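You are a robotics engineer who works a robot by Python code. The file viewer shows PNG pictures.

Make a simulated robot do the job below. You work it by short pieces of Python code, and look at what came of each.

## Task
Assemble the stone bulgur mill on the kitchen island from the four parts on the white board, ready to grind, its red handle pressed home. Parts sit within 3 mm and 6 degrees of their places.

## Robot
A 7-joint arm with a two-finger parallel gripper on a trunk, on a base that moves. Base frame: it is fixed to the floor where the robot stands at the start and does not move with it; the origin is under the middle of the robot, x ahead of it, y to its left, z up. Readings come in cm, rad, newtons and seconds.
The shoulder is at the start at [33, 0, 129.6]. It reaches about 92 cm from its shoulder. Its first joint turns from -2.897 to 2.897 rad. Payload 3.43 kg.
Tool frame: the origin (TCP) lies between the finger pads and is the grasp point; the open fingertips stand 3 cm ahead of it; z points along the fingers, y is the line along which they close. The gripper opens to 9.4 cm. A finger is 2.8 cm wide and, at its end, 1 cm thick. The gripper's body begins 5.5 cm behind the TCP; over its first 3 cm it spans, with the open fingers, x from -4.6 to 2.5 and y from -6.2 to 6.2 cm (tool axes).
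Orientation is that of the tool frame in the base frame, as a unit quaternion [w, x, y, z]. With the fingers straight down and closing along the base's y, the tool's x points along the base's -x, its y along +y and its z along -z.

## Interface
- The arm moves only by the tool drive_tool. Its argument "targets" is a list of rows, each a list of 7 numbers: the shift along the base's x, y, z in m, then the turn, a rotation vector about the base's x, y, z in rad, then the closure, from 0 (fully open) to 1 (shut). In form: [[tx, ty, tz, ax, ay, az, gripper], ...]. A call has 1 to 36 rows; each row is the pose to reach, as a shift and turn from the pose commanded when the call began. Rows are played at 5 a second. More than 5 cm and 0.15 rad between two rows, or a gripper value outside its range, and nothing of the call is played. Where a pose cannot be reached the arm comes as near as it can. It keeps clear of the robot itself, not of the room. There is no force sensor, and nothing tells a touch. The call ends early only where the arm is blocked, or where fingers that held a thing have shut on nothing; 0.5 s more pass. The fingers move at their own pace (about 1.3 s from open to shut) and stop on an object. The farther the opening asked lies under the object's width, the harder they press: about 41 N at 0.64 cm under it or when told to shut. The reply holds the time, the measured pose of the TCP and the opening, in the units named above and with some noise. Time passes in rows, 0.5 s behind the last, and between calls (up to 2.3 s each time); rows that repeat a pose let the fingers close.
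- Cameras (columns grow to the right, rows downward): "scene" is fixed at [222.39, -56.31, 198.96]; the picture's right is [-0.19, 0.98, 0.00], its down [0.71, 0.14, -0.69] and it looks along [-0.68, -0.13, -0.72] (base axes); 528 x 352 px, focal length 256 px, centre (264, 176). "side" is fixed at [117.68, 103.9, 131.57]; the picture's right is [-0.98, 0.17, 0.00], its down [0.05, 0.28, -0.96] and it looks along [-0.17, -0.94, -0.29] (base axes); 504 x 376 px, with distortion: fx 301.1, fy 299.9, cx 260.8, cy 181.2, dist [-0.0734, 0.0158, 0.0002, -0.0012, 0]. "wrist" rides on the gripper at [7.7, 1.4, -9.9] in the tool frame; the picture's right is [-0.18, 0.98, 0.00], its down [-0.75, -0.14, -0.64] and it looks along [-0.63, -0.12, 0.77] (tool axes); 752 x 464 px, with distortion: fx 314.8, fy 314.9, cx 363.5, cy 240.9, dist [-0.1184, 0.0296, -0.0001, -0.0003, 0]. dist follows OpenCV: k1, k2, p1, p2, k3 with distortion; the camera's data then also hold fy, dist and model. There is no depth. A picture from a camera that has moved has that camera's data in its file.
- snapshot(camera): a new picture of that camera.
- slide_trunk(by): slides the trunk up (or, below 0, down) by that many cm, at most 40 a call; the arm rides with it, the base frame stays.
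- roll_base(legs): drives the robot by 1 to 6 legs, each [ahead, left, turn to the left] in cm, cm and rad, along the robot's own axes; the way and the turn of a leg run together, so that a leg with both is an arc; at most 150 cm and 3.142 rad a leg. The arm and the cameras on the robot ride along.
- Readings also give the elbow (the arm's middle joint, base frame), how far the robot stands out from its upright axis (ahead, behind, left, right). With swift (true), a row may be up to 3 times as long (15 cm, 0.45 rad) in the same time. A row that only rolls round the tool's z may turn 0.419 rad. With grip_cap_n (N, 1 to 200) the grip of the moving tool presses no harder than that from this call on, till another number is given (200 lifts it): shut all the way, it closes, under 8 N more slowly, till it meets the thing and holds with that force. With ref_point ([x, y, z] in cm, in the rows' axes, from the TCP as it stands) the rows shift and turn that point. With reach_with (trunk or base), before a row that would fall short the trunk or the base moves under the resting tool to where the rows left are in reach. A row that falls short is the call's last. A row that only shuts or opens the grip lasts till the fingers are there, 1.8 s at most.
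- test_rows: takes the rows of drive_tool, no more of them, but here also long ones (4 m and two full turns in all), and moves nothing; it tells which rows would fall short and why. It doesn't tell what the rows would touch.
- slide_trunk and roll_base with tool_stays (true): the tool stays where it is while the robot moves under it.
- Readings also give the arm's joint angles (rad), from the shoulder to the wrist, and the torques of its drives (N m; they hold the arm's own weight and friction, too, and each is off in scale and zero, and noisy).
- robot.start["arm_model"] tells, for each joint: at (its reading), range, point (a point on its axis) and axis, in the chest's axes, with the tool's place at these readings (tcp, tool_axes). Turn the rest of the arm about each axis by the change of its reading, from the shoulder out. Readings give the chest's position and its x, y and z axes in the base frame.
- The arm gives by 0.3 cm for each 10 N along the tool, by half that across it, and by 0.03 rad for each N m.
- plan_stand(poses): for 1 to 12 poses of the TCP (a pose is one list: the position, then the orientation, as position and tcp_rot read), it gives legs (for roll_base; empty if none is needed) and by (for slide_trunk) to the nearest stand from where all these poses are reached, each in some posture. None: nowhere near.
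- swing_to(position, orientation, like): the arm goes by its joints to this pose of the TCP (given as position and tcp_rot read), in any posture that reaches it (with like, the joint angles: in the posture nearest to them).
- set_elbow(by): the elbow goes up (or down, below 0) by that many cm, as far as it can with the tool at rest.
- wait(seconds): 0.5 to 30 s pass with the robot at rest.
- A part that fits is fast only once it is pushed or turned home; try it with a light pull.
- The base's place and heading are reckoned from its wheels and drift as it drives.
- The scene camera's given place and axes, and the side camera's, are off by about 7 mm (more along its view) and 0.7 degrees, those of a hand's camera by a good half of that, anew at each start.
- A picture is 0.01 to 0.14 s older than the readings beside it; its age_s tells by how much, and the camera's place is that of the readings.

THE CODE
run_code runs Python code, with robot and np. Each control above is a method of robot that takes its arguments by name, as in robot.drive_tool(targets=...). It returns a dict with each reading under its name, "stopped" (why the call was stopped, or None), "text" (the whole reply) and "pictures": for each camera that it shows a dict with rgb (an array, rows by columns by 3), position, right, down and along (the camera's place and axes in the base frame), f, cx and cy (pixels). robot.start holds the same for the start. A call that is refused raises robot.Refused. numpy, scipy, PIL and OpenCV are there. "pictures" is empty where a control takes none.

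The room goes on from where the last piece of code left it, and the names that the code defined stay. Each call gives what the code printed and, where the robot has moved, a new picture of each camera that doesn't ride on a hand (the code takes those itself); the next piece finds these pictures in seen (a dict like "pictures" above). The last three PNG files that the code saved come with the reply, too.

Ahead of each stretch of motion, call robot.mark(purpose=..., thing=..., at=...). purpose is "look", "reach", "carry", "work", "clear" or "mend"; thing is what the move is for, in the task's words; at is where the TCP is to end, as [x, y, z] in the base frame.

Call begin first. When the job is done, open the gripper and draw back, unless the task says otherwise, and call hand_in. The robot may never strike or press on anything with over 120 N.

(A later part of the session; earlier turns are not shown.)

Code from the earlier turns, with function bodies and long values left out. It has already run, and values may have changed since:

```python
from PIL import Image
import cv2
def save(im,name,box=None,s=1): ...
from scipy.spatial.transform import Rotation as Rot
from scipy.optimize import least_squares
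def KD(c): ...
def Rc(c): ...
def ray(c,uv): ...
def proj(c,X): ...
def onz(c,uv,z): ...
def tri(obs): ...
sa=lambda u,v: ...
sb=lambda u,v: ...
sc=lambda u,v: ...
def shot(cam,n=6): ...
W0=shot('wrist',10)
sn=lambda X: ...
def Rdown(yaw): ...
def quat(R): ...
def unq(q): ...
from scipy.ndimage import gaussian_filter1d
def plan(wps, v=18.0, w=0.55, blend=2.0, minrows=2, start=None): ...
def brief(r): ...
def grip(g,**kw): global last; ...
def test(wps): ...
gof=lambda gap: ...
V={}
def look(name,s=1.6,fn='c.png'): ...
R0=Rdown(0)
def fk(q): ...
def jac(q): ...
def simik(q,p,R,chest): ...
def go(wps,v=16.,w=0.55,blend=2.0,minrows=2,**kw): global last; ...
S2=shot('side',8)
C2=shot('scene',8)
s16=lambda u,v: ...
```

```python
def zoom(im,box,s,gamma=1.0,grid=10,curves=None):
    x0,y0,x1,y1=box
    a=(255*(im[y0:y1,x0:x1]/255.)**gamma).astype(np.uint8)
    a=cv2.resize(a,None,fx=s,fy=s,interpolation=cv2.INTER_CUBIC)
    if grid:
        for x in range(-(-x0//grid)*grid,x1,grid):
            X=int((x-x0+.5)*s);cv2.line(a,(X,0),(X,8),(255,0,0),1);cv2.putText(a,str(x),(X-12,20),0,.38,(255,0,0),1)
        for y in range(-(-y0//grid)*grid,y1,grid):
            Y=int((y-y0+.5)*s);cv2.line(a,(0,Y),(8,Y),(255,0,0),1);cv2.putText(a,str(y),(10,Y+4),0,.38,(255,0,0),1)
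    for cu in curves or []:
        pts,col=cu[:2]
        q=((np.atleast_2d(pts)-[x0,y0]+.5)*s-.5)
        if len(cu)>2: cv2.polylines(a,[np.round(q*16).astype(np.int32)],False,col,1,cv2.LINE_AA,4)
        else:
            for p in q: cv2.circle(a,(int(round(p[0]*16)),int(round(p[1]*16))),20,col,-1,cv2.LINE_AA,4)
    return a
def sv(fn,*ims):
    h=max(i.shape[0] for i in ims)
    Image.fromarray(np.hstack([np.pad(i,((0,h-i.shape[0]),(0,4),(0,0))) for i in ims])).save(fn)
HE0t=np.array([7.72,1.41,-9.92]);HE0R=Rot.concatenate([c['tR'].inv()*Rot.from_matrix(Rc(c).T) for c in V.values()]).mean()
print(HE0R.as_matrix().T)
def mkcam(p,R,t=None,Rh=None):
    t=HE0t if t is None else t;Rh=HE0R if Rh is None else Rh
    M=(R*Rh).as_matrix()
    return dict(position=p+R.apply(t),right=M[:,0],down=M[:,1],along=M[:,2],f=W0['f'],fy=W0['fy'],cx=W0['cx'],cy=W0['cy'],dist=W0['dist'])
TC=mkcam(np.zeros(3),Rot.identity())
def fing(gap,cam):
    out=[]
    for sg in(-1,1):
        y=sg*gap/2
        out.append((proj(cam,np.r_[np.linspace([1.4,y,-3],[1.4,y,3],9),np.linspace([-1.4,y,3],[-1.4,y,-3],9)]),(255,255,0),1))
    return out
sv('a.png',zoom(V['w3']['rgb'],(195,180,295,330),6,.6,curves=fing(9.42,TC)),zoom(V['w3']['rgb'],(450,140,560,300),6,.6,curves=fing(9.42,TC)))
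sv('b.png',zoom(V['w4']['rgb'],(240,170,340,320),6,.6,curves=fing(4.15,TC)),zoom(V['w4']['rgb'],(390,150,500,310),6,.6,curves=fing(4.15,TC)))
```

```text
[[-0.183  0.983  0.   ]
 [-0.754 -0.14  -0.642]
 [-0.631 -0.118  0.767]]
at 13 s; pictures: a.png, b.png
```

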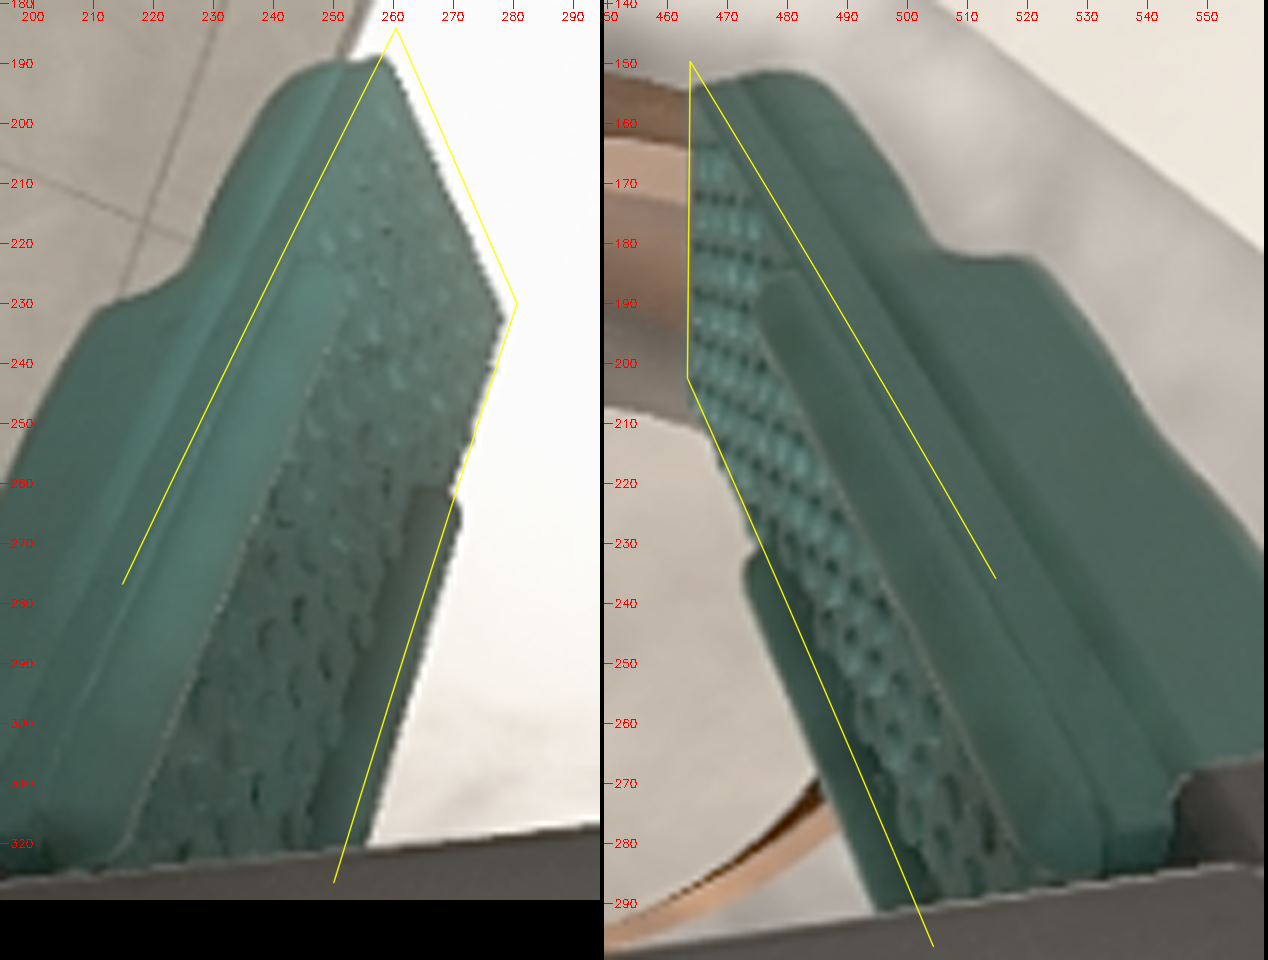

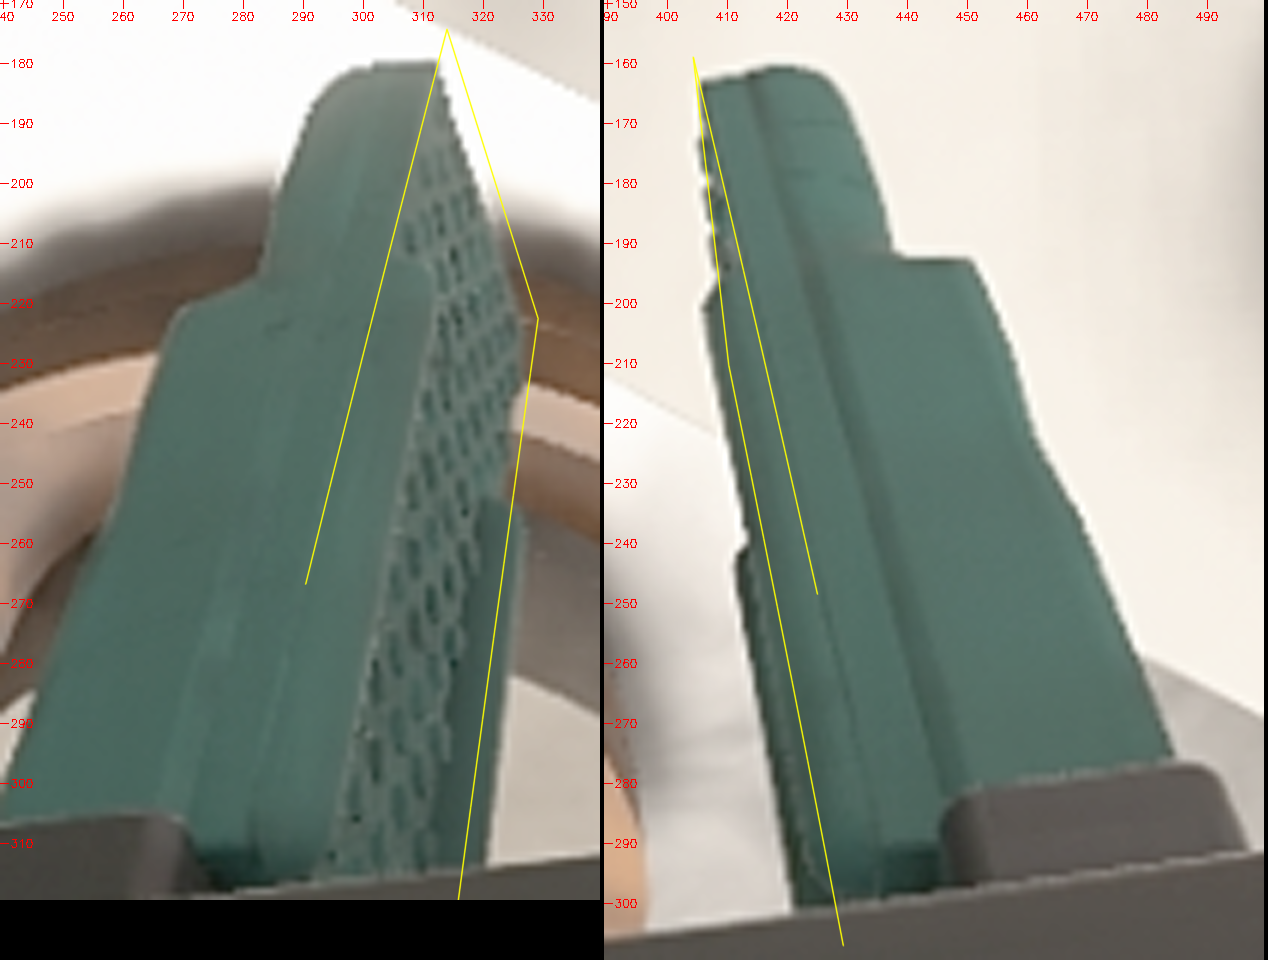

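```python
from scipy.ndimage import map_coordinates
def fproj(cam,X):
    o,M=cam;Y=(np.atleast_2d(X)-o)@M;x=Y[:,0]/Y[:,2];y=Y[:,1]/Y[:,2];r2=x*x+y*y;k1,k2,p1,p2,_=W0['dist']
    f=1+k1*r2+k2*r2*r2
    return np.c_[W0['f']*(x*f+2*p1*x*y+p2*(r2+2*x*x))+W0['cx'],W0['fy']*(y*f+p1*(r2+2*y*y)+2*p2*x*y)+W0['cy']]
def toolpose0(c):
    if 'p0' not in c:
        R2=Rot.from_matrix(Rc(c).T)*HE0R.inv();R=Rot.concatenate([R2,c['tR']]).mean()
        c['p0']=(c['tp']+c['position']-R.apply(HE0t))/2;c['R0']=R
    return c['p0'],c['R0']
PAR={};SIG={};PRI={}
def addp(k,v,s):
    PAR[k]=np.atleast_1d(np.array(v,float));PRI[k]=PAR[k].copy();SIG[k]=np.ones(len(PAR[k]))*s
def toolpose(n,Pm=None):
    Pm=Pm or PAR
    if n=='tool': return np.zeros(3),Rot.identity()
    p,R=toolpose0(V[n]);d=Pm['v_'+n];return p+d[:3],Rot.from_rotvec(d[3:])*R
def vcam(n,Pm=None):
    Pm=Pm or PAR
    p,R=toolpose(n,Pm);h=Pm['he'];return p+R.apply(HE0t+h[:3]),(R*Rot.from_rotvec(h[3:])*HE0R).as_matrix()
def dcam(n):
    o,M=vcam(n);return dict(TC,position=o,right=M[:,0],down=M[:,1],along=M[:,2])
def addview(n): addp('v_'+n,np.zeros(6),np.array([.05]*3+[.0015]*3))
addp('he',np.zeros(6),np.array([.25]*3+[.005]*3))
for n in V: addview(n)
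def circ(c,z,r,t): t=np.radians(t);return np.c_[c[0]+r*np.cos(t),c[1]+r*np.sin(t),np.full(len(t),z)]
addp('zb',85.7,2);addp('st',[96.6,32.7,89.05],2);addp('stR',[7.45,7.2,.25],.5);addp('eye',[2.25,2.45,.2],.5);addp('slot',[-.25,4.5,1.13,.8],.5);addp('hh',[98,38.2,.85],1)
addp('mill',[108.37,1.375,90.86],2);addp('millR',[7.4,.6],.5);addp('tray',[108.37,1.375,88.5,11],2)
addp('pin',[89.33,13.57,94.69],1);addp('pinR',.5,.2);addp('col',[89.3,13.6,87.3,1.45,.7],1)
addp('bc1',[87.5,.4],2);addp('bc2',[116.5,33.2],2);addp('fing',[1.4,0,3.0],np.array([.05,.1,.05]))
def slotpt(Pm,a,b,d=0,st='st',yaw=None):
    y,L,Wd,D=Pm['slot'];y=y if yaw is None else yaw;u=np.array([np.cos(y),np.sin(y),0]);v=np.array([-np.sin(y),np.cos(y),0])
    return Pm[st][:3]+a*L*u+b*Wd*v-[0,0,D*d]
CUR={'st_bot':lambda P,t:circ(P['st'],P['zb'][0]+P['stbz'][0],P['stR'][0],t),
'st_sh':lambda P,t:circ(P['st'],P['st'][2]-P['stR'][2],P['stR'][0],t),
'st_top':lambda P,t:circ(P['st'],P['st'][2],P['stR'][1],t),
'eye_sh':lambda P,t:circ(P['st'],P['st'][2]-P['eye'][2],P['eye'][0],t),
'eye_top':lambda P,t:circ(P['st'],P['st'][2],P['eye'][1],t),
'eye_bot':lambda P,t:circ(P['st'],P['zb'][0]+P['stbz'][1],P['eye'][0],t),
'eye_fl':lambda P,t:circ(P['st'],P['st'][2]-P['slot'][3],P['eye'][0],t),
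'hh':lambda P,t:circ(P['hh'],P['st'][2],P['hh'][2],t),
'mill_top':lambda P,t:circ(P['mill'],P['mill'][2],P['millR'][0],t),
'mill_hole':lambda P,t:circ(P['mill'],P['mill'][2],P['millR'][1],t),
'pin_top':lambda P,t:circ(P['pin'],P['pin'][2],P['pinR'][0],t),
'col_o':lambda P,t:circ(P['col'],P['col'][2],P['col'][3],t),
'col_i':lambda P,t:circ(P['col'],P['col'][2],P['col'][4],t)}
addp('stbz',[0,0],.15)
z4=lambda u,v:(495+u/5-.5,60+v/5-.5);z3=lambda u,v:(500+u/4.5-.5,v/4.5-.5)
fp=lambda sx,sy,gap:(lambda P:np.array([sx*P['fing'][0],sy*(gap/2+P['fing'][1]),P['fing'][2]]))
bc=lambda k:(lambda P:np.r_[P[k],P['zb']])
sp=lambda a,b,d=0:(lambda P:slotpt(P,a,b,d))
pk=lambda k:(lambda P:P[k][:3])
PTS=[('tool',fp(1,-1,9.42),(259.3,188.7),.8),('tool',fp(-1,-1,9.42),(278.6,232.8),.8),('tool',fp(1,1,9.42),(464,154),.8),('tool',fp(-1,1,9.42),(463.5,207.5),1),
('tool',fp(1,-1,4.15),(312.5,179.8),.8),('tool',fp(-1,-1,4.15),(326.8,226),1),('tool',fp(1,1,4.15),(405,163),.8),
('w1',pk('mill'),s16(1009.5,273.5),.4),('w2',pk('mill'),s16(879,325.5),.4),('w3',pk('mill'),s16(688,413),.4),
('w2',bc('bc1'),s16(874,28),1.5),('w3',bc('bc1'),s16(636,100),.7),('w4',bc('bc1'),s16(347,202),.7),
('w2',bc('bc2'),s16(1154,317),.7),('w3',bc('bc2'),s16(1021,389),.7),
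('w3',pk('pin'),z3(397,370),.5),('w4',pk('pin'),(240+538/4-.5,80+336/4-.5),.5),
('w3',sp(1,-1),z3(836,708),.5),('w3',sp(1,1),z3(915,717),.5),
('w4',sp(1,-1),z4(376,794),.4),('w4',sp(1,1),z4(483,804),.4),('w4',sp(-1,1),z4(777,331),.4),('w4',sp(-1,-1),z4(648,313),.6),('w4',sp(1,1,1),z4(465,780),.5),
('w4',lambda P:np.r_[P['hh'][:2],P['st'][2]],z4(840,616),.4)]
EDG=[]   # (view,curve,ts,sign)
def measure(n,cu,ts,sign,rng=2.5,thr=4):
    cam=vcam(n);ts=np.array(ts,float);eps=.01
    a=fproj(cam,CUR[cu](PAR,ts));b=fproj(cam,CUR[cu](PAR,ts+eps));T=(b-a);T/=np.linalg.norm(T,axis=1)[:,None];N=np.c_[-T[:,1],T[:,0]]
    c=V[n]
    if 'gray' not in c: c['gray']=c['rgb'].astype(float).mean(2)
    ss=np.arange(-rng-1,rng+1.01,.1);out=[]
    for t,p,nn,tt in zip(ts,a,N,T):
        if not(3<p[0]<748 and 3<p[1]<460):continue
        pr=np.mean([map_coordinates(c['gray'],(p+k*tt+ss[:,None]*nn).T[::-1],order=1) for k in(-.7,0,.7)],0)
        g=gaussian_filter1d(pr,6,order=1)*10;g=np.abs(g) if sign==0 else g*sign
        i=10+np.argmax(g[10:-10])
        if g[i]>thr and 10<i<len(ss)-11: out.append((t,*(p+ss[i]*nn),*nn))
    return np.array(out).reshape(-1,5)
MEAS=[]
def remeasure(rng=2.5,only=None):
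    global MEAS
    old=dict(zip([id(e) for e in EDGm],MEAS)) if only else {}
    MEAS=[old[id(e)] if (only and e[0] not in only and id(e) in old) else measure(*e,rng=rng) for e in EDG];EDGm[:]=EDG
EDGm=[]
def resid(Pm):
    cams={};r=[]
    def cm(n):
        if n not in cams: cams[n]=vcam(n,Pm)
        return cams[n]
    for n,f,uv,s in PTS: r.append((fproj(cm(n),f(Pm))[0]-uv)/s)
    for e,m in zip(EDGm,MEAS):
        r.append(((fproj(cm(e[0]),CUR[e[1]](Pm,m[:,0]))-m[:,1:3])*m[:,3:5]).sum(1)/.4 if len(m) else np.zeros(0))
    return r
EXTRA=[]
def solve(keys=None,show=None):
    keys=keys or list(PAR);idx=np.cumsum([0]+[len(PAR[k]) for k in keys])
    def un(x): return {**PAR,**{k:PRI[k]+x[idx[i]:idx[i+1]]*SIG[k] for i,k in enumerate(keys)}}
    def f(x):
        Pm=un(x);r=np.concatenate(resid(Pm));r=np.sign(r)*np.sqrt(4*np.log1p(r*r/4))
        return np.concatenate([r,x]+[np.atleast_1d(e(Pm)) for e in EXTRA])
    x0=np.concatenate([(PAR[k]-PRI[k])/SIG[k] for k in keys])
    s=least_squares(f,x0,method='lm',max_nfev=25*len(x0),ftol=1e-5);PAR.update(un(s.x));sd=np.sqrt(np.diag(np.linalg.inv(s.jac.T@s.jac)))
    for i,k in enumerate(keys):
        if show=='all' or (show and k in show): print(k,np.round(PAR[k],4).tolist(),'+-',np.round(sd[idx[i]:idx[i+1]]*SIG[k],3).tolist())
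def report(views=None):
    r=resid(PAR)
    print('pts',[(p[0],np.round(x*p[3],1).tolist()) for p,x in zip(PTS,r) if np.abs(x).max()>1.5])
    print([(e[0],e[1],len(x),round(float(np.mean(x)*.4),2),round(float(np.std(x)*.4),2)) for e,x in zip(EDGm,r[len(PTS):]) if len(x) and (not views or e[0] in views)])
def overlay(n,box,s,cus,gamma=1.):
    cam=vcam(n);cv=[(fproj(cam,CUR[c](PAR,np.linspace(0,360,90))),(0,255,255),1) for c in cus]
    cv+=[(m[:,1:3],(255,0,0)) for e,m in zip(EDGm,MEAS) if e[0]==n and len(m)]
    return zoom(V[n]['rgb'],box,s,gamma,20,cv)
solve(show=['he','st','slot','mill','pin','zb','hh']);report()
al=list(CUR)
sv('a.png',overlay('w4',(330,60,720,260),3,al));sv('b.png',overlay('w3',(330,0,752,320),3,al));sv('c.png',overlay('w1',(530,70,710,230),3,al),overlay('w2',(450,90,630,250),3,al))
```

```text
he [0.1663, 0.0253, 0.0779, -0.0021, -0.0005, -0.0018] +- [0.089, 0.051, 0.125, 0.003, 0.004, 0.003]
zb [85.7928] +- [0.198]
st [96.1638, 32.7229, 89.3183] +- [0.187, 0.203, 0.288]
slot [-0.2719, 4.558, 1.1643, 0.7172] +- [0.007, 0.048, 0.022, 0.072]
hh [97.7107, 38.3558, 0.85] +- [0.208, 0.258, 1.0]
mill [108.3298, 1.5932, 90.6787] +- [0.182, 0.107, 0.207]
pin [89.1001, 13.6558, 94.8797] +- [0.103, 0.059, 0.175]
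pts [('tool', [-0.0, -1.7])]
[]
at 13 s; pictures: a.png, b.png, c.png
```

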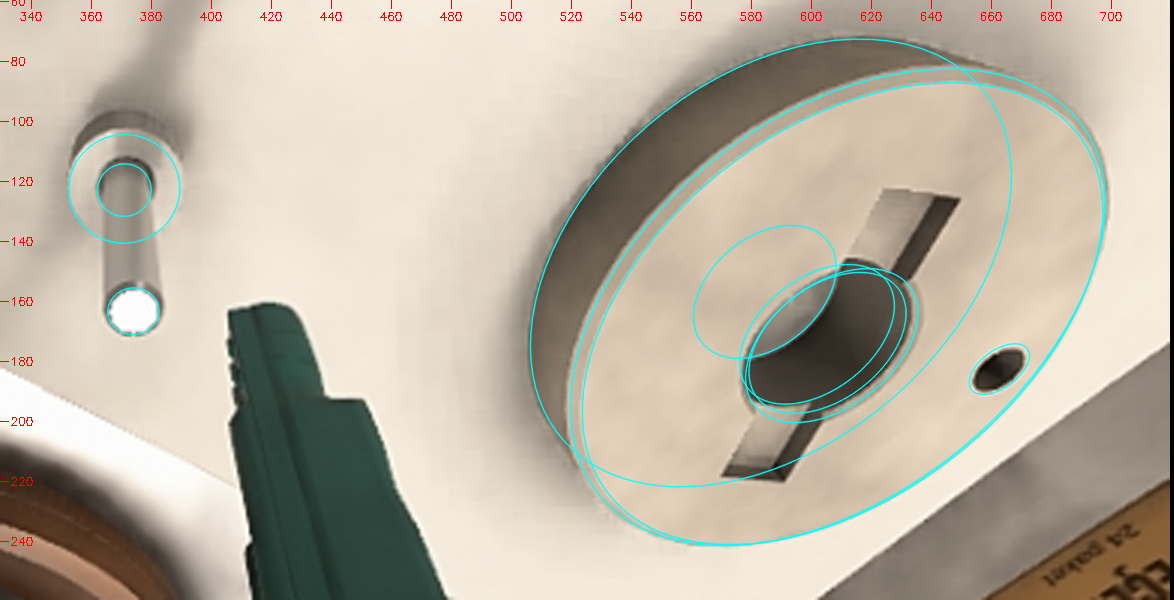

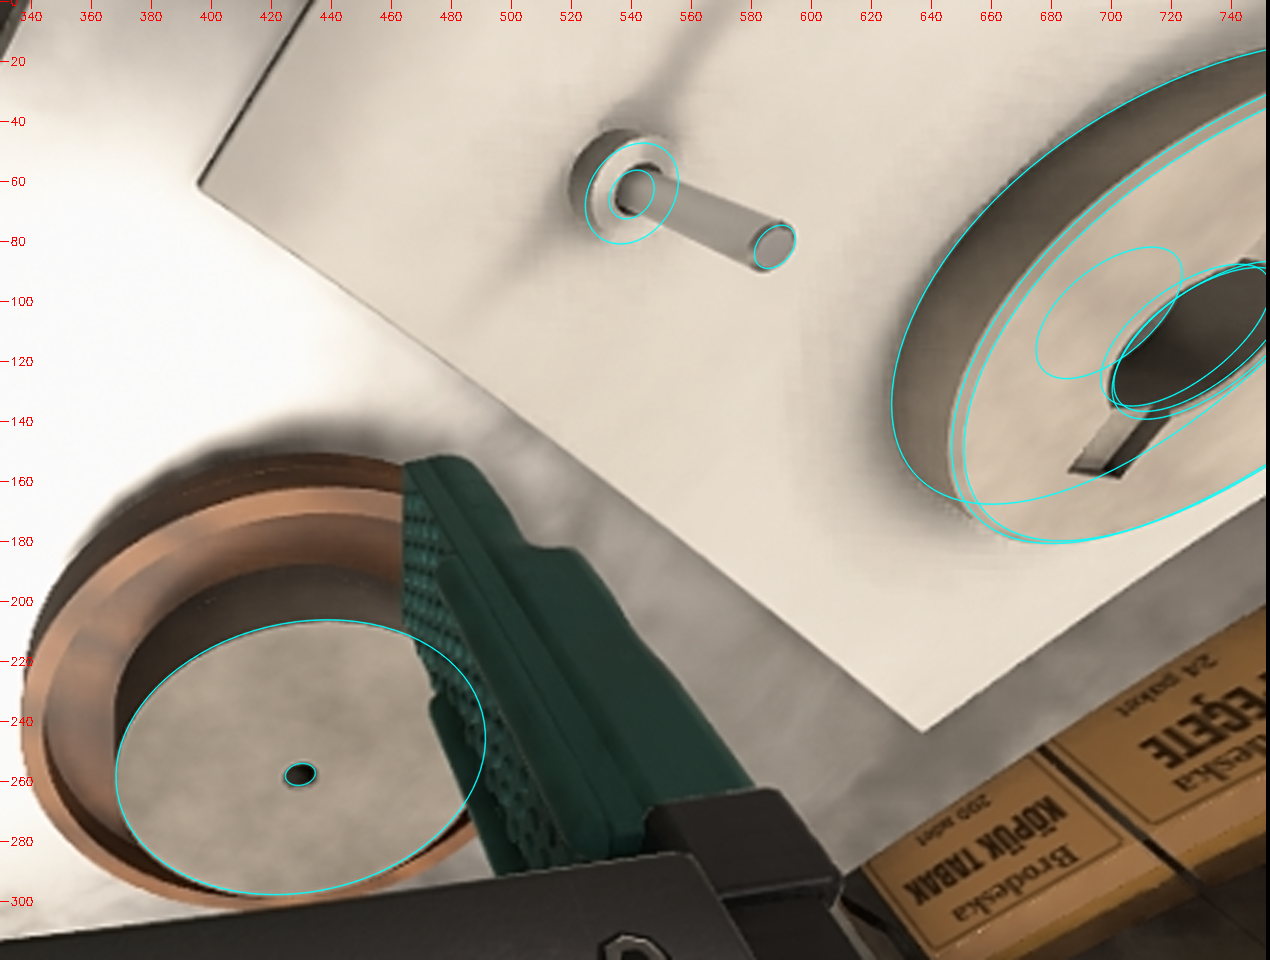

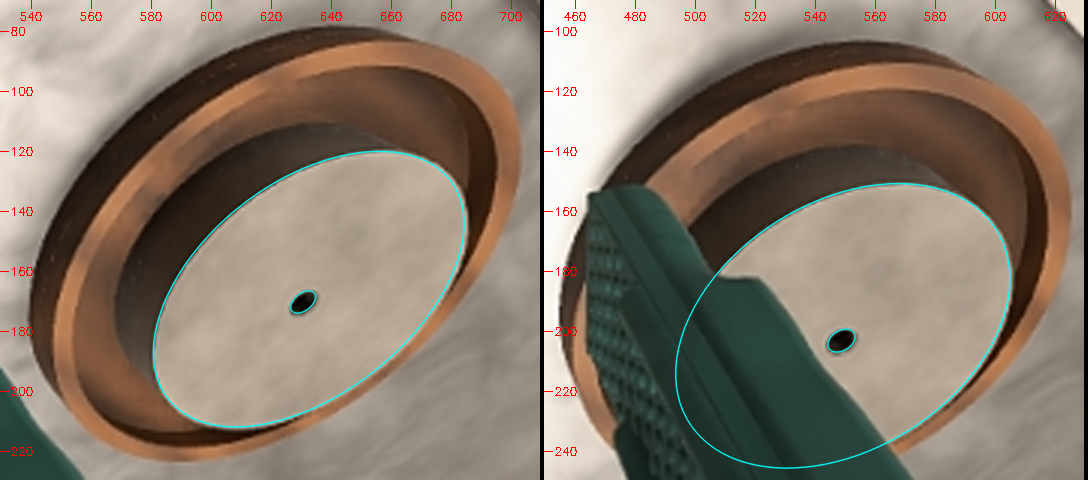

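```python
ar=np.arange
PAR['col'][:3]=[89.1,13.65,87.45];PAR['hh'][2]=.72;PAR['millR'][1]=.55
EDG[:]=[('w1','mill_top',ar(0,360,10),-1),('w2','mill_top',ar(15,230,10),-1),('w3','mill_top',ar(160,400,10),-1),
('w1','mill_hole',ar(0,360,30),1),('w2','mill_hole',ar(0,360,30),1),('w3','mill_hole',ar(0,360,30),1),
('w4','st_bot',ar(175,295,8),1),('w4','st_sh',ar(175,295,8),-1),('w4','st_top',ar(180,290,10),-1),('w4','st_sh',ar(30,120,8),1),
('w3','st_bot',ar(225,315,8),1),('w3','st_sh',ar(240,315,8),-1),('w3','st_sh',ar(0,50,8),1),
('w4','eye_sh',ar(30,125,10),1),('w4','eye_bot',ar(0,100,10),-1),('w4','eye_fl',np.r_[ar(-35,10,10),ar(140,185,10)],1),('w4','eye_top',ar(30,120,10),1),
('w3','eye_sh',ar(30,70,10),1),('w3','eye_fl',ar(-35,10,10),1),
('w4','hh',ar(0,360,20),1),('w4','col_o',ar(110,250,12),-1),('w4','col_i',ar(70,290,15),1),('w3','col_o',ar(170,310,12),-1),('w3','col_i',ar(140,350,15),1)]
for it in range(2):
    remeasure(2.2 if it==0 else 1.5);solve(show='all' if it else None)
report()
sv('a.png',overlay('w4',(330,60,720,260),3,al));sv('b.png',overlay('w4',(345,90,400,180),10,['pin_top','col_i']),overlay('w3',(510,30,605,100),8,['pin_top','col_i']))
sv('c.png',zoom(V['w3']['rgb'],(415,245,445,270),16),zoom(V['w2']['rgb'],(535,190,565,215),16))
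```

```text
he [0.204, 0.0558, 0.1129, 0.0001, -0.0037, -0.0016] +- [0.074, 0.032, 0.12, 0.001, 0.002, 0.002]
v_w1 [-0.0145, 0.0133, -0.0181, 0.0, 0.0005, 0.0007] +- [0.046, 0.047, 0.046, 0.001, 0.001, 0.001]
v_w2 [0.0192, -0.0222, 0.0085, -0.0004, -0.0011, -0.0005] +- [0.042, 0.042, 0.045, 0.001, 0.001, 0.001]
v_w3 [-0.0026, 0.0084, 0.0442, 0.0015, -0.0003, -0.0009] +- [0.035, 0.044, 0.042, 0.001, 0.001, 0.001]
v_w4 [-0.0002, -0.0003, -0.0358, -0.0011, 0.0005, 0.0008] +- [0.042, 0.047, 0.044, 0.001, 0.001, 0.001]
zb [85.7731] +- [0.176]
st [96.1953, 32.6717, 89.287] +- [0.119, 0.125, 0.167]
stR [7.5454, 7.2214, 0.2642] +- [0.037, 0.038, 0.023]
eye [2.3993, 2.2142, 0.1916] +- [0.016, 0.029, 0.027]
slot [-0.2665, 4.5652, 1.1644, 0.8045] +- [0.005, 0.028, 0.02, 0.036]
hh [97.7501, 38.3023, 0.7158] +- [0.131, 0.156, 0.01]
mill [108.4637, 1.5581, 90.7225] +- [0.111, 0.071, 0.156]
millR [7.4628, 0.6225] +- [0.021, 0.011]
tray [108.37, 1.375, 88.5, 11.0] +- [2.0, 2.0, 2.0, 2.0]
pin [89.1289, 13.6462, 94.8523] +- [0.093, 0.057, 0.155]
pinR [0.5] +- [0.2]
col [89.1544, 13.6533, 87.5654, 1.4788, 0.7642] +- [0.089, 0.054, 0.159, 0.012, 0.009]
bc1 [87.4365, 0.5634] +- [0.094, 0.069]
bc2 [116.2658, 33.2843] +- [0.201, 0.197]
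fing [1.3844, 0.0559, 2.9968] +- [0.022, 0.035, 0.049]
stbz [0.1108, -0.0959] +- [0.091, 0.092]
pts [('tool', [0.0, -1.5]), ('w3', [0.2, 0.7]), ('w4', [-0.8, -0.3])]
[('w1', 'mill_top', 36, -0.02, 0.18), ('w2', 'mill_top', 20, -0.0, 0.2), ('w3', 'mill_top', 23, 0.03, 0.2), ('w1', 'mill_hole', 12, 0.02, 0.32), ('w2', 'mill_hole', 12, 0.15, 0.29), ('w3', 'mill_hole', 12, -0.12, 0.3), ('w4', 'st_bot', 15, 0.01, 0.12), ('w4', 'st_sh', 15, -0.02, 0.11), ('w4', 'st_top', 11, 0.0, 0.14), ('w4', 'st_sh', 12, -0.04, 0.27), ('w3', 'st_bot', 12, -0.14, 0.5), ('w3', 'st_sh', 10, -0.02, 0.08), ('w3', 'st_sh', 6, -0.01, 0.16), ('w4', 'eye_sh', 10, -0.03, 0.09), ('w4', 'eye_bot', 10, 0.02, 0.1), ('w4', 'eye_fl', 9, 0.02, 0.1), ('w4', 'eye_top', 9, -0.0, 0.37), ('w3', 'eye_sh', 4, 0.05, 0.04), ('w3', 'eye_fl', 4, 0.01, 0.13), ('w4', 'hh', 18, -0.0, 0.07), ('w4', 'col_o', 12, 0.01, 0.11), ('w4', 'col_i', 15, -0.03, 0.17), ('w3', 'col_o', 12, -0.01, 0.09), ('w3', 'col_i', 14, 0.04, 0.12)]
at 13 s; pictures: a.png, b.png, c.png
```

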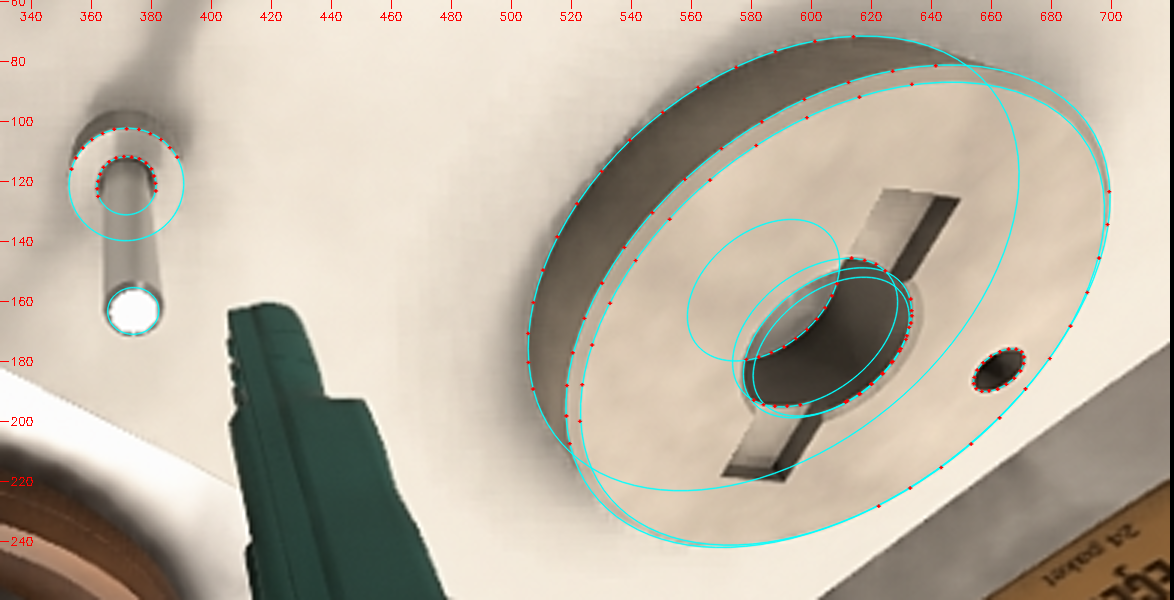

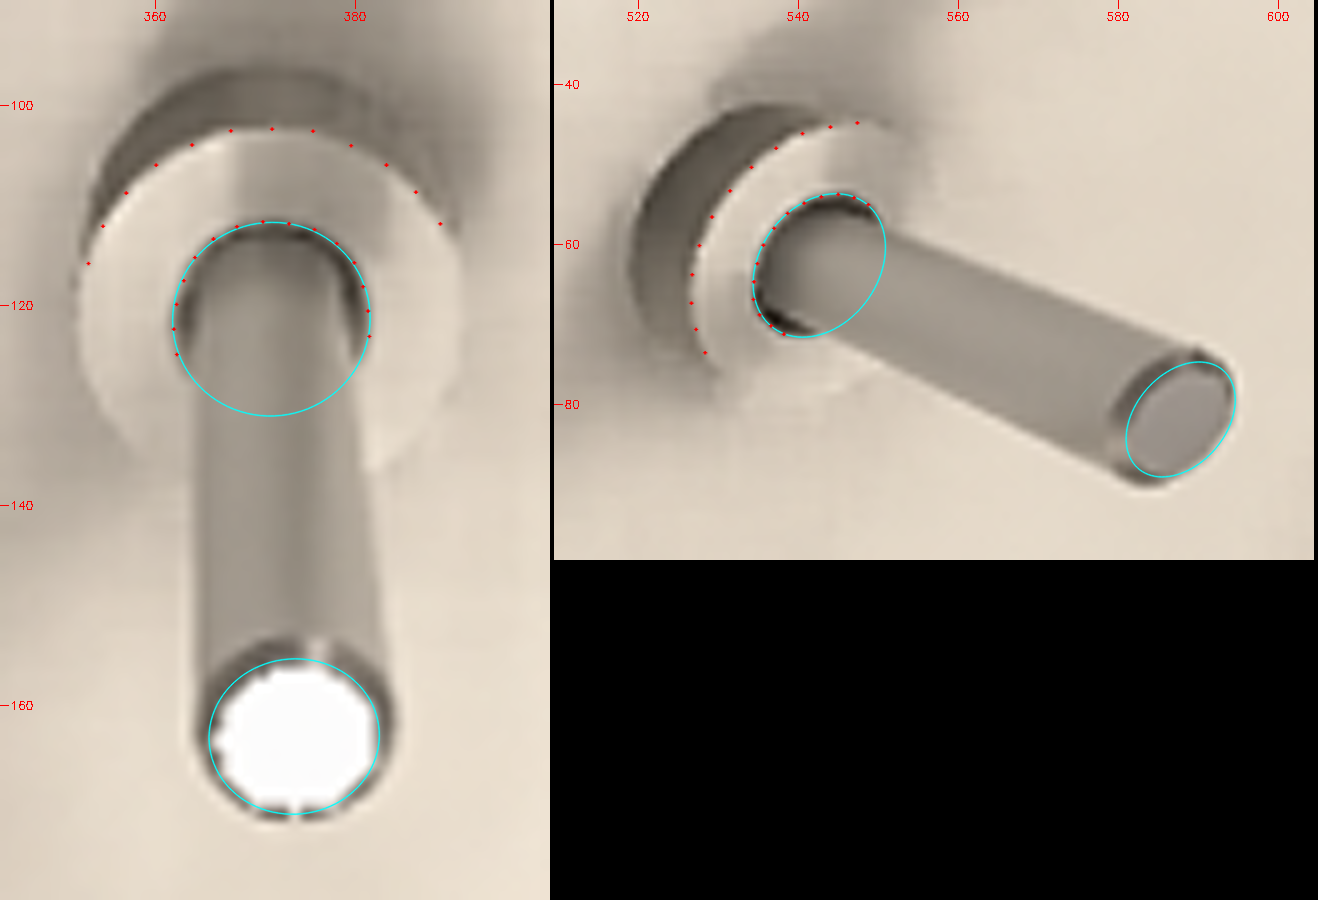

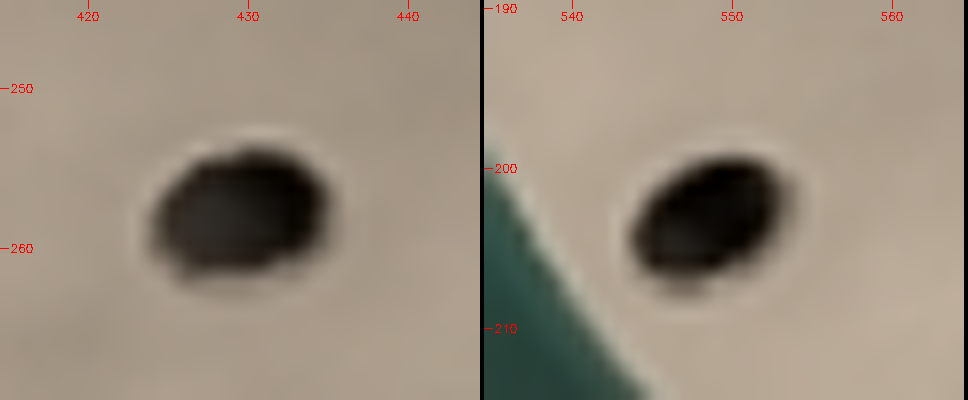

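```python
EDG[:]=[e for e in EDG if e[1]!='eye_top'];remeasure(1.5)
tc=dcam('tool')
def onx(c,uv,x):
    d=ray(c,uv);o=c['position'];return o+d*(x-o[0])/d[0]
for nm,uv,x in [('tipback',(428,164),1.1),('back',(438,191),1.1),('step',(451,193),1.1),('b2',(461,222),1.1),('b3',(468,234),1.1),('b4',(485,276),1.1),('rail near',(406,200),1.4),('rail far',(411.5,241),-1.2)]:
    print(nm,onx(tc,uv,x)-[0,4.15/2,0])
for nm,uv,x in [('rail near root',(481,184.5),1.4),('rail near',(475,189),1.4),('rail near up',(520,286),1.4),('rail far',(473,235),-1.3)]:
    print(nm,onx(tc,uv,x)-[0,9.42/2,0])
for nm,uv,x in [('rail near',(311,215),1.4),('rail far',(327,256),-1.3),('step',(269,221),1.1)]:
    print(nm,onx(tc,uv,x)+[0,4.15/2,0])
yaw=PAR['slot'][0];Rs=Rdown(yaw);uy=Rs.apply([0,1,0]);gp=PAR['st']-uy*4.73;mp=PAR['mill']-uy*4.73
print(gp,mp)
test([(gp+[0,0,7],Rs),(gp,Rs),(gp+[0,0,14],Rs),(mp+[0,0,10],Rs),(mp+[0,0,3],Rs)])
```

```text
tipback [1.1   1.098 3.155]
back [1.1   1.111 0.81 ]
step [1.1   1.563 0.535]
b2 [ 1.1    1.505 -1.316]
b3 [ 1.1    1.575 -1.981]
b4 [ 1.1    1.587 -3.849]
rail near [ 1.4   -0.205  0.059]
rail far [-1.2   -0.146  0.717]
rail near root [1.4   0.022 0.357]
rail near [ 1.4   -0.271  0.114]
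rail near up [ 1.4   -0.383 -4.606]
rail far [-1.3   -0.101  0.66 ]
rail near [1.4   0.292 0.035]
rail far [-1.3    0.166  0.609]
step [ 1.1   -1.678  0.54 ]
[94.95  28.109 89.287] [107.218  -3.005  90.723]
every row is in reach
at 13 s; pictures: scene, side
```

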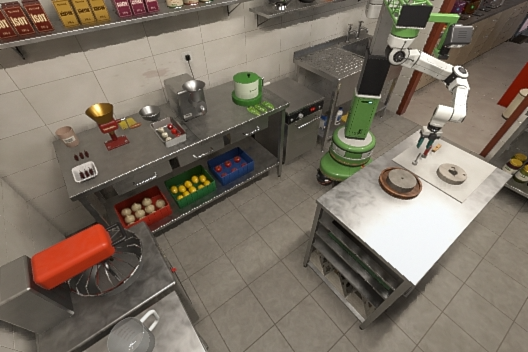

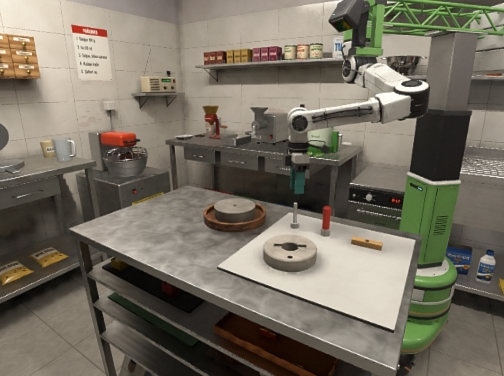

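```python
gp=PAR['st']-uy*4.73+[0,0,.2]
robot.mark(purpose='reach',thing='upper stone of the mill',at=gp.tolist())
go([(gp+[-.5,-1.5,10],Rs,gof(7.8)),(gp+[0,0,5.5],Rs,None)],v=15)
look('w5',fn='a.png')
```

```text
t 15.5 pos [94.95, 28.16, 94.98] err [ 0.     0.051 -0.007] rerr [ 0.002 -0.    -0.   ] gap 7.78 stopped None
   q [-1.47, 1.237, 1.792, 1.147, -1.34, -1.243, 0.511] tau [-0.28, 24.69, -5.72, 2.14, -0.82, 0.13, -0.01] elbow [63.83, 23.22, 127.13] chest [57.07, -10.93, 139.91]
at 16 s; pictures: scene, side, a.png
```

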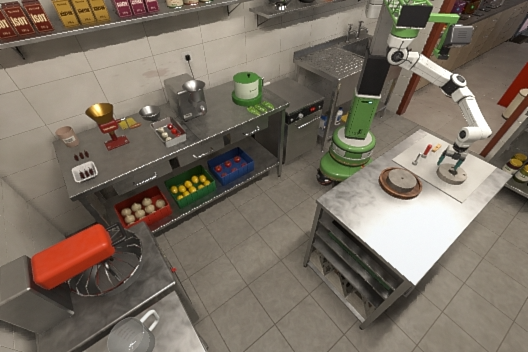

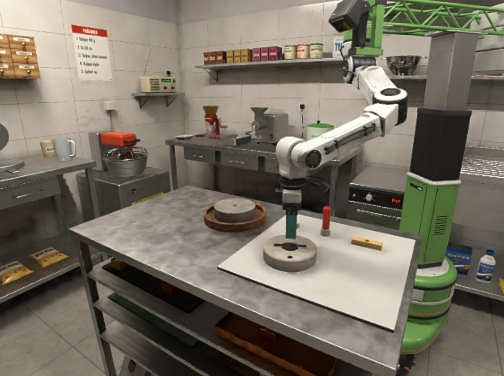

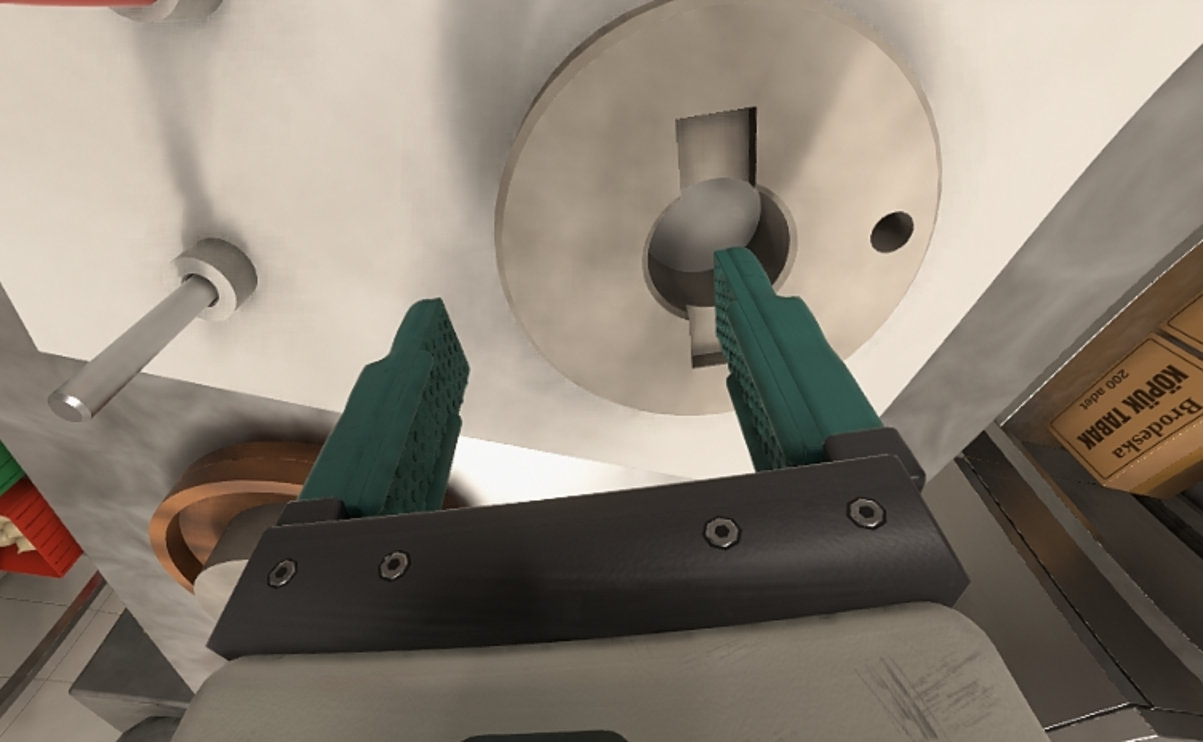

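```python
addview('w5')
PTS+=[('w5',sp(-1,-1),s16(675.5,118.5),.6),('w5',sp(-1,1),s16(757.5,106),.6),('w5',sp(1,-1),s16(692,369),.6),('w5',pk('pin'),s16(65,408),.8),('w5',lambda P:np.r_[P['hh'][:2],P['st'][2]],s16(892,232),.6),('w5',bc('bc1'),s16(37,351),1)]
solve(['v_w5','he','st','hh','pin'])
EDG+=[('w5','st_sh',np.r_[ar(45,120,8),ar(285,345,8)],1),('w5','st_top',ar(200,290,8),-1),('w5','st_bot',ar(195,235,8),1),('w5','eye_sh',np.r_[ar(60,125,10),ar(270,315,10)],1),('w5','eye_bot',np.r_[ar(60,125,10),ar(300,340,10)],-1),('w5','hh',ar(0,360,20),1),('w5','col_o',ar(50,190,12),-1),('w5','col_i',ar(20,210,15),1)]
for it in range(2):
    remeasure(2 if it==0 else 1.5);solve(show=['he','st','stR','eye','slot','hh','mill','pin','col','zb','v_w4','v_w5'] if it else None)
report(['w5'])
al=['st_bot','st_sh','st_top','eye_sh','eye_bot','hh','col_o','col_i','pin_top','mill_top','mill_hole']
sv('a.png',overlay('w5',(20,0,600,290),2,al))
```

```text
he [0.198, 0.0567, 0.1141, -0.0009, -0.0038, 0.0005] +- [0.073, 0.028, 0.119, 0.001, 0.001, 0.001]
v_w4 [0.052, -0.0066, 0.0032, -0.0013, -0.0003, 0.0005] +- [0.032, 0.033, 0.035, 0.001, 0.001, 0.001]
zb [85.8642] +- [0.136]
st [96.291, 32.6257, 89.3931] +- [0.08, 0.057, 0.123]
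stR [7.5344, 7.2298, 0.2861] +- [0.019, 0.02, 0.015]
eye [2.4027, 2.45, 0.2041] +- [0.009, 0.5, 0.019]
slot [-0.2721, 4.571, 1.1639, 0.8236] +- [0.003, 0.017, 0.014, 0.031]
hh [97.8572, 38.2462, 0.725] +- [0.084, 0.069, 0.005]
mill [108.4992, 1.5255, 90.7526] +- [0.108, 0.058, 0.154]
pin [89.1902, 13.6534, 94.8508] +- [0.075, 0.044, 0.124]
col [89.2189, 13.6522, 87.628, 1.4772, 0.7626] +- [0.074, 0.04, 0.123, 0.01, 0.007]
v_w5 [-0.0558, 0.0086, -0.037, 0.0007, 0.0004, -0.0003] +- [0.04, 0.045, 0.039, 0.001, 0.001, 0.001]
pts [('tool', [0.1, -1.9]), ('w3', [0.2, 0.7]), ('w4', [-1.0, -0.2]), ('w5', [0.1, 1.6])]
[('w5', 'st_sh', 17, 0.11, 0.17), ('w5', 'st_top', 9, -0.04, 0.1), ('w5', 'st_bot', 4, -0.26, 0.46), ('w5', 'eye_sh', 12, -0.11, 0.14), ('w5', 'eye_bot', 9, 0.06, 0.21), ('w5', 'hh', 18, -0.05, 0.1), ('w5', 'col_o', 10, 0.04, 0.13), ('w5', 'col_i', 13, 0.01, 0.1)]
at 16 s; pictures: a.png
```

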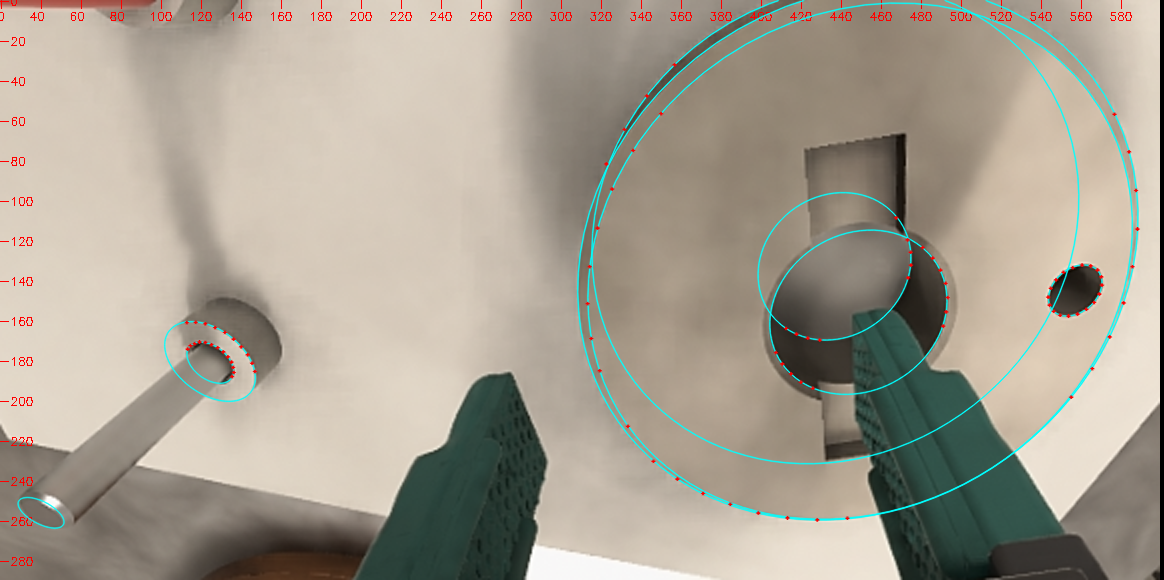

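```python
yaw=PAR['slot'][0];Rs=Rdown(yaw);uy=Rs.apply([0,1,0])
gp=PAR['st']-uy*4.75+[0,0,.17]
go([(gp,Rs,None)],v=7)
grip(1.0)
look('w6',fn='a.png')
```

```text
t 17.2 pos [95.04, 27.97, 89.56] err [ 0.026 -0.08  -0.003] rerr [ 0.001  0.004 -0.005] gap 7.78 stopped None
   q [-1.419, 1.155, 1.813, 1.009, -1.319, -1.161, 0.579] tau [-0.18, 24.21, -5.71, 2.57, -0.72, 0.15, 0.01] elbow [65.7, 21.74, 124.07] chest [57.07, -10.93, 139.93]
t 18.6 pos [95.01, 28.1, 89.61] err [-0.004  0.05   0.047] rerr [ 0.001  0.004 -0.005] gap 5.71 stopped None
   q [-1.421, 1.155, 1.812, 1.011, -1.319, -1.162, 0.579] tau [0.08, 24.46, -5.53, 1.56, -0.72, 0.24, 0.07] elbow [65.7, 21.74, 124.07] chest [57.06, -10.93, 139.94]
at 19 s; pictures: scene, side, a.png
```

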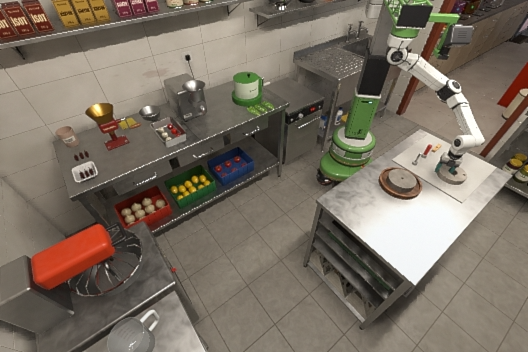

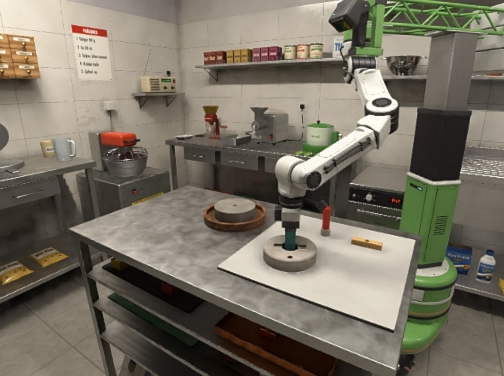

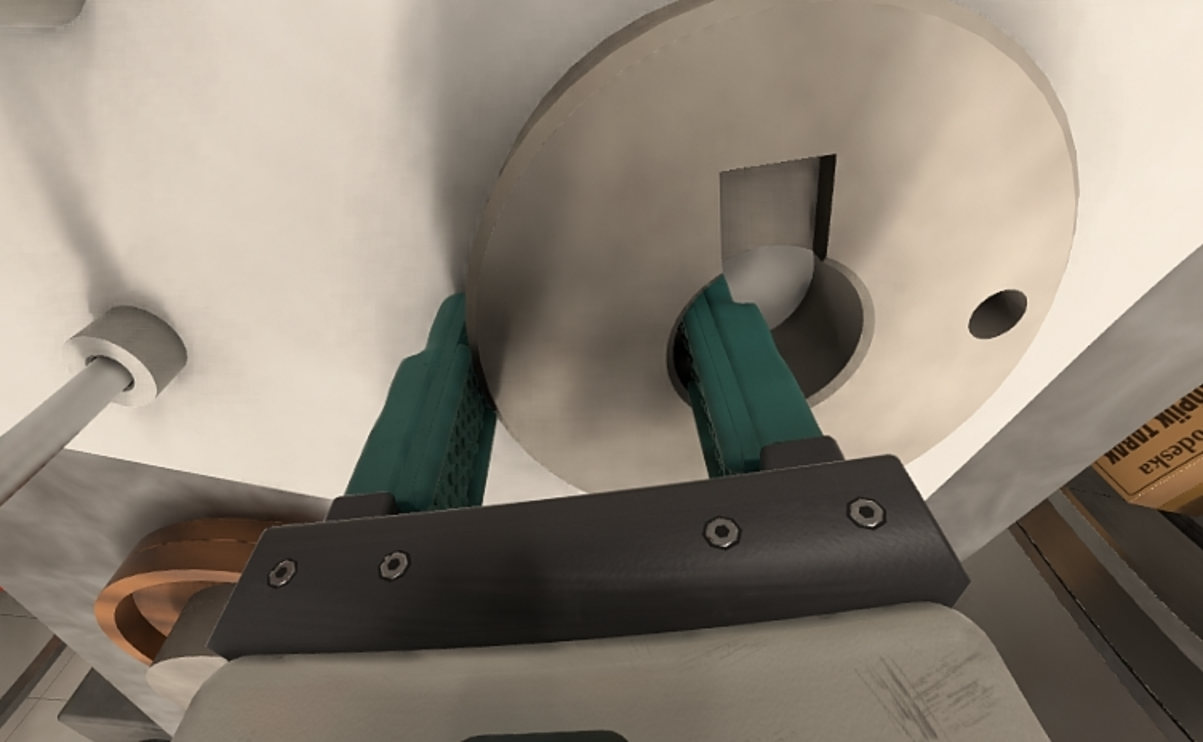

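```python
mp=PAR['mill']-uy*4.75+[0,0,3.52+.17]
robot.mark(purpose='carry',thing='upper stone of the mill',at=mp.tolist())
go([(gp+[0.2,-.5,4.5],Rs,None)],v=5)
look('w7',fn='a.png')
sv('b.png',zoom(V['w6']['side']['rgb'],(250,190,330,280),7),zoom(V['w7']['side']['rgb'],(250,190,330,280),7))
```

```text
t 20.7 pos [95.15, 27.63, 94.04] err [-0.064  0.08  -0.023] rerr [ 0.     0.002 -0.003] gap 5.71 stopped None
   q [-1.459, 1.222, 1.798, 1.136, -1.333, -1.227, 0.513] tau [0.03, 31.36, -11.16, 3.48, -1.28, 0.38, -0.01] elbow [64.6, 23.07, 126.56] chest [57.11, -10.9, 139.94]
at 21 s; pictures: scene, side, a.png, b.png
```

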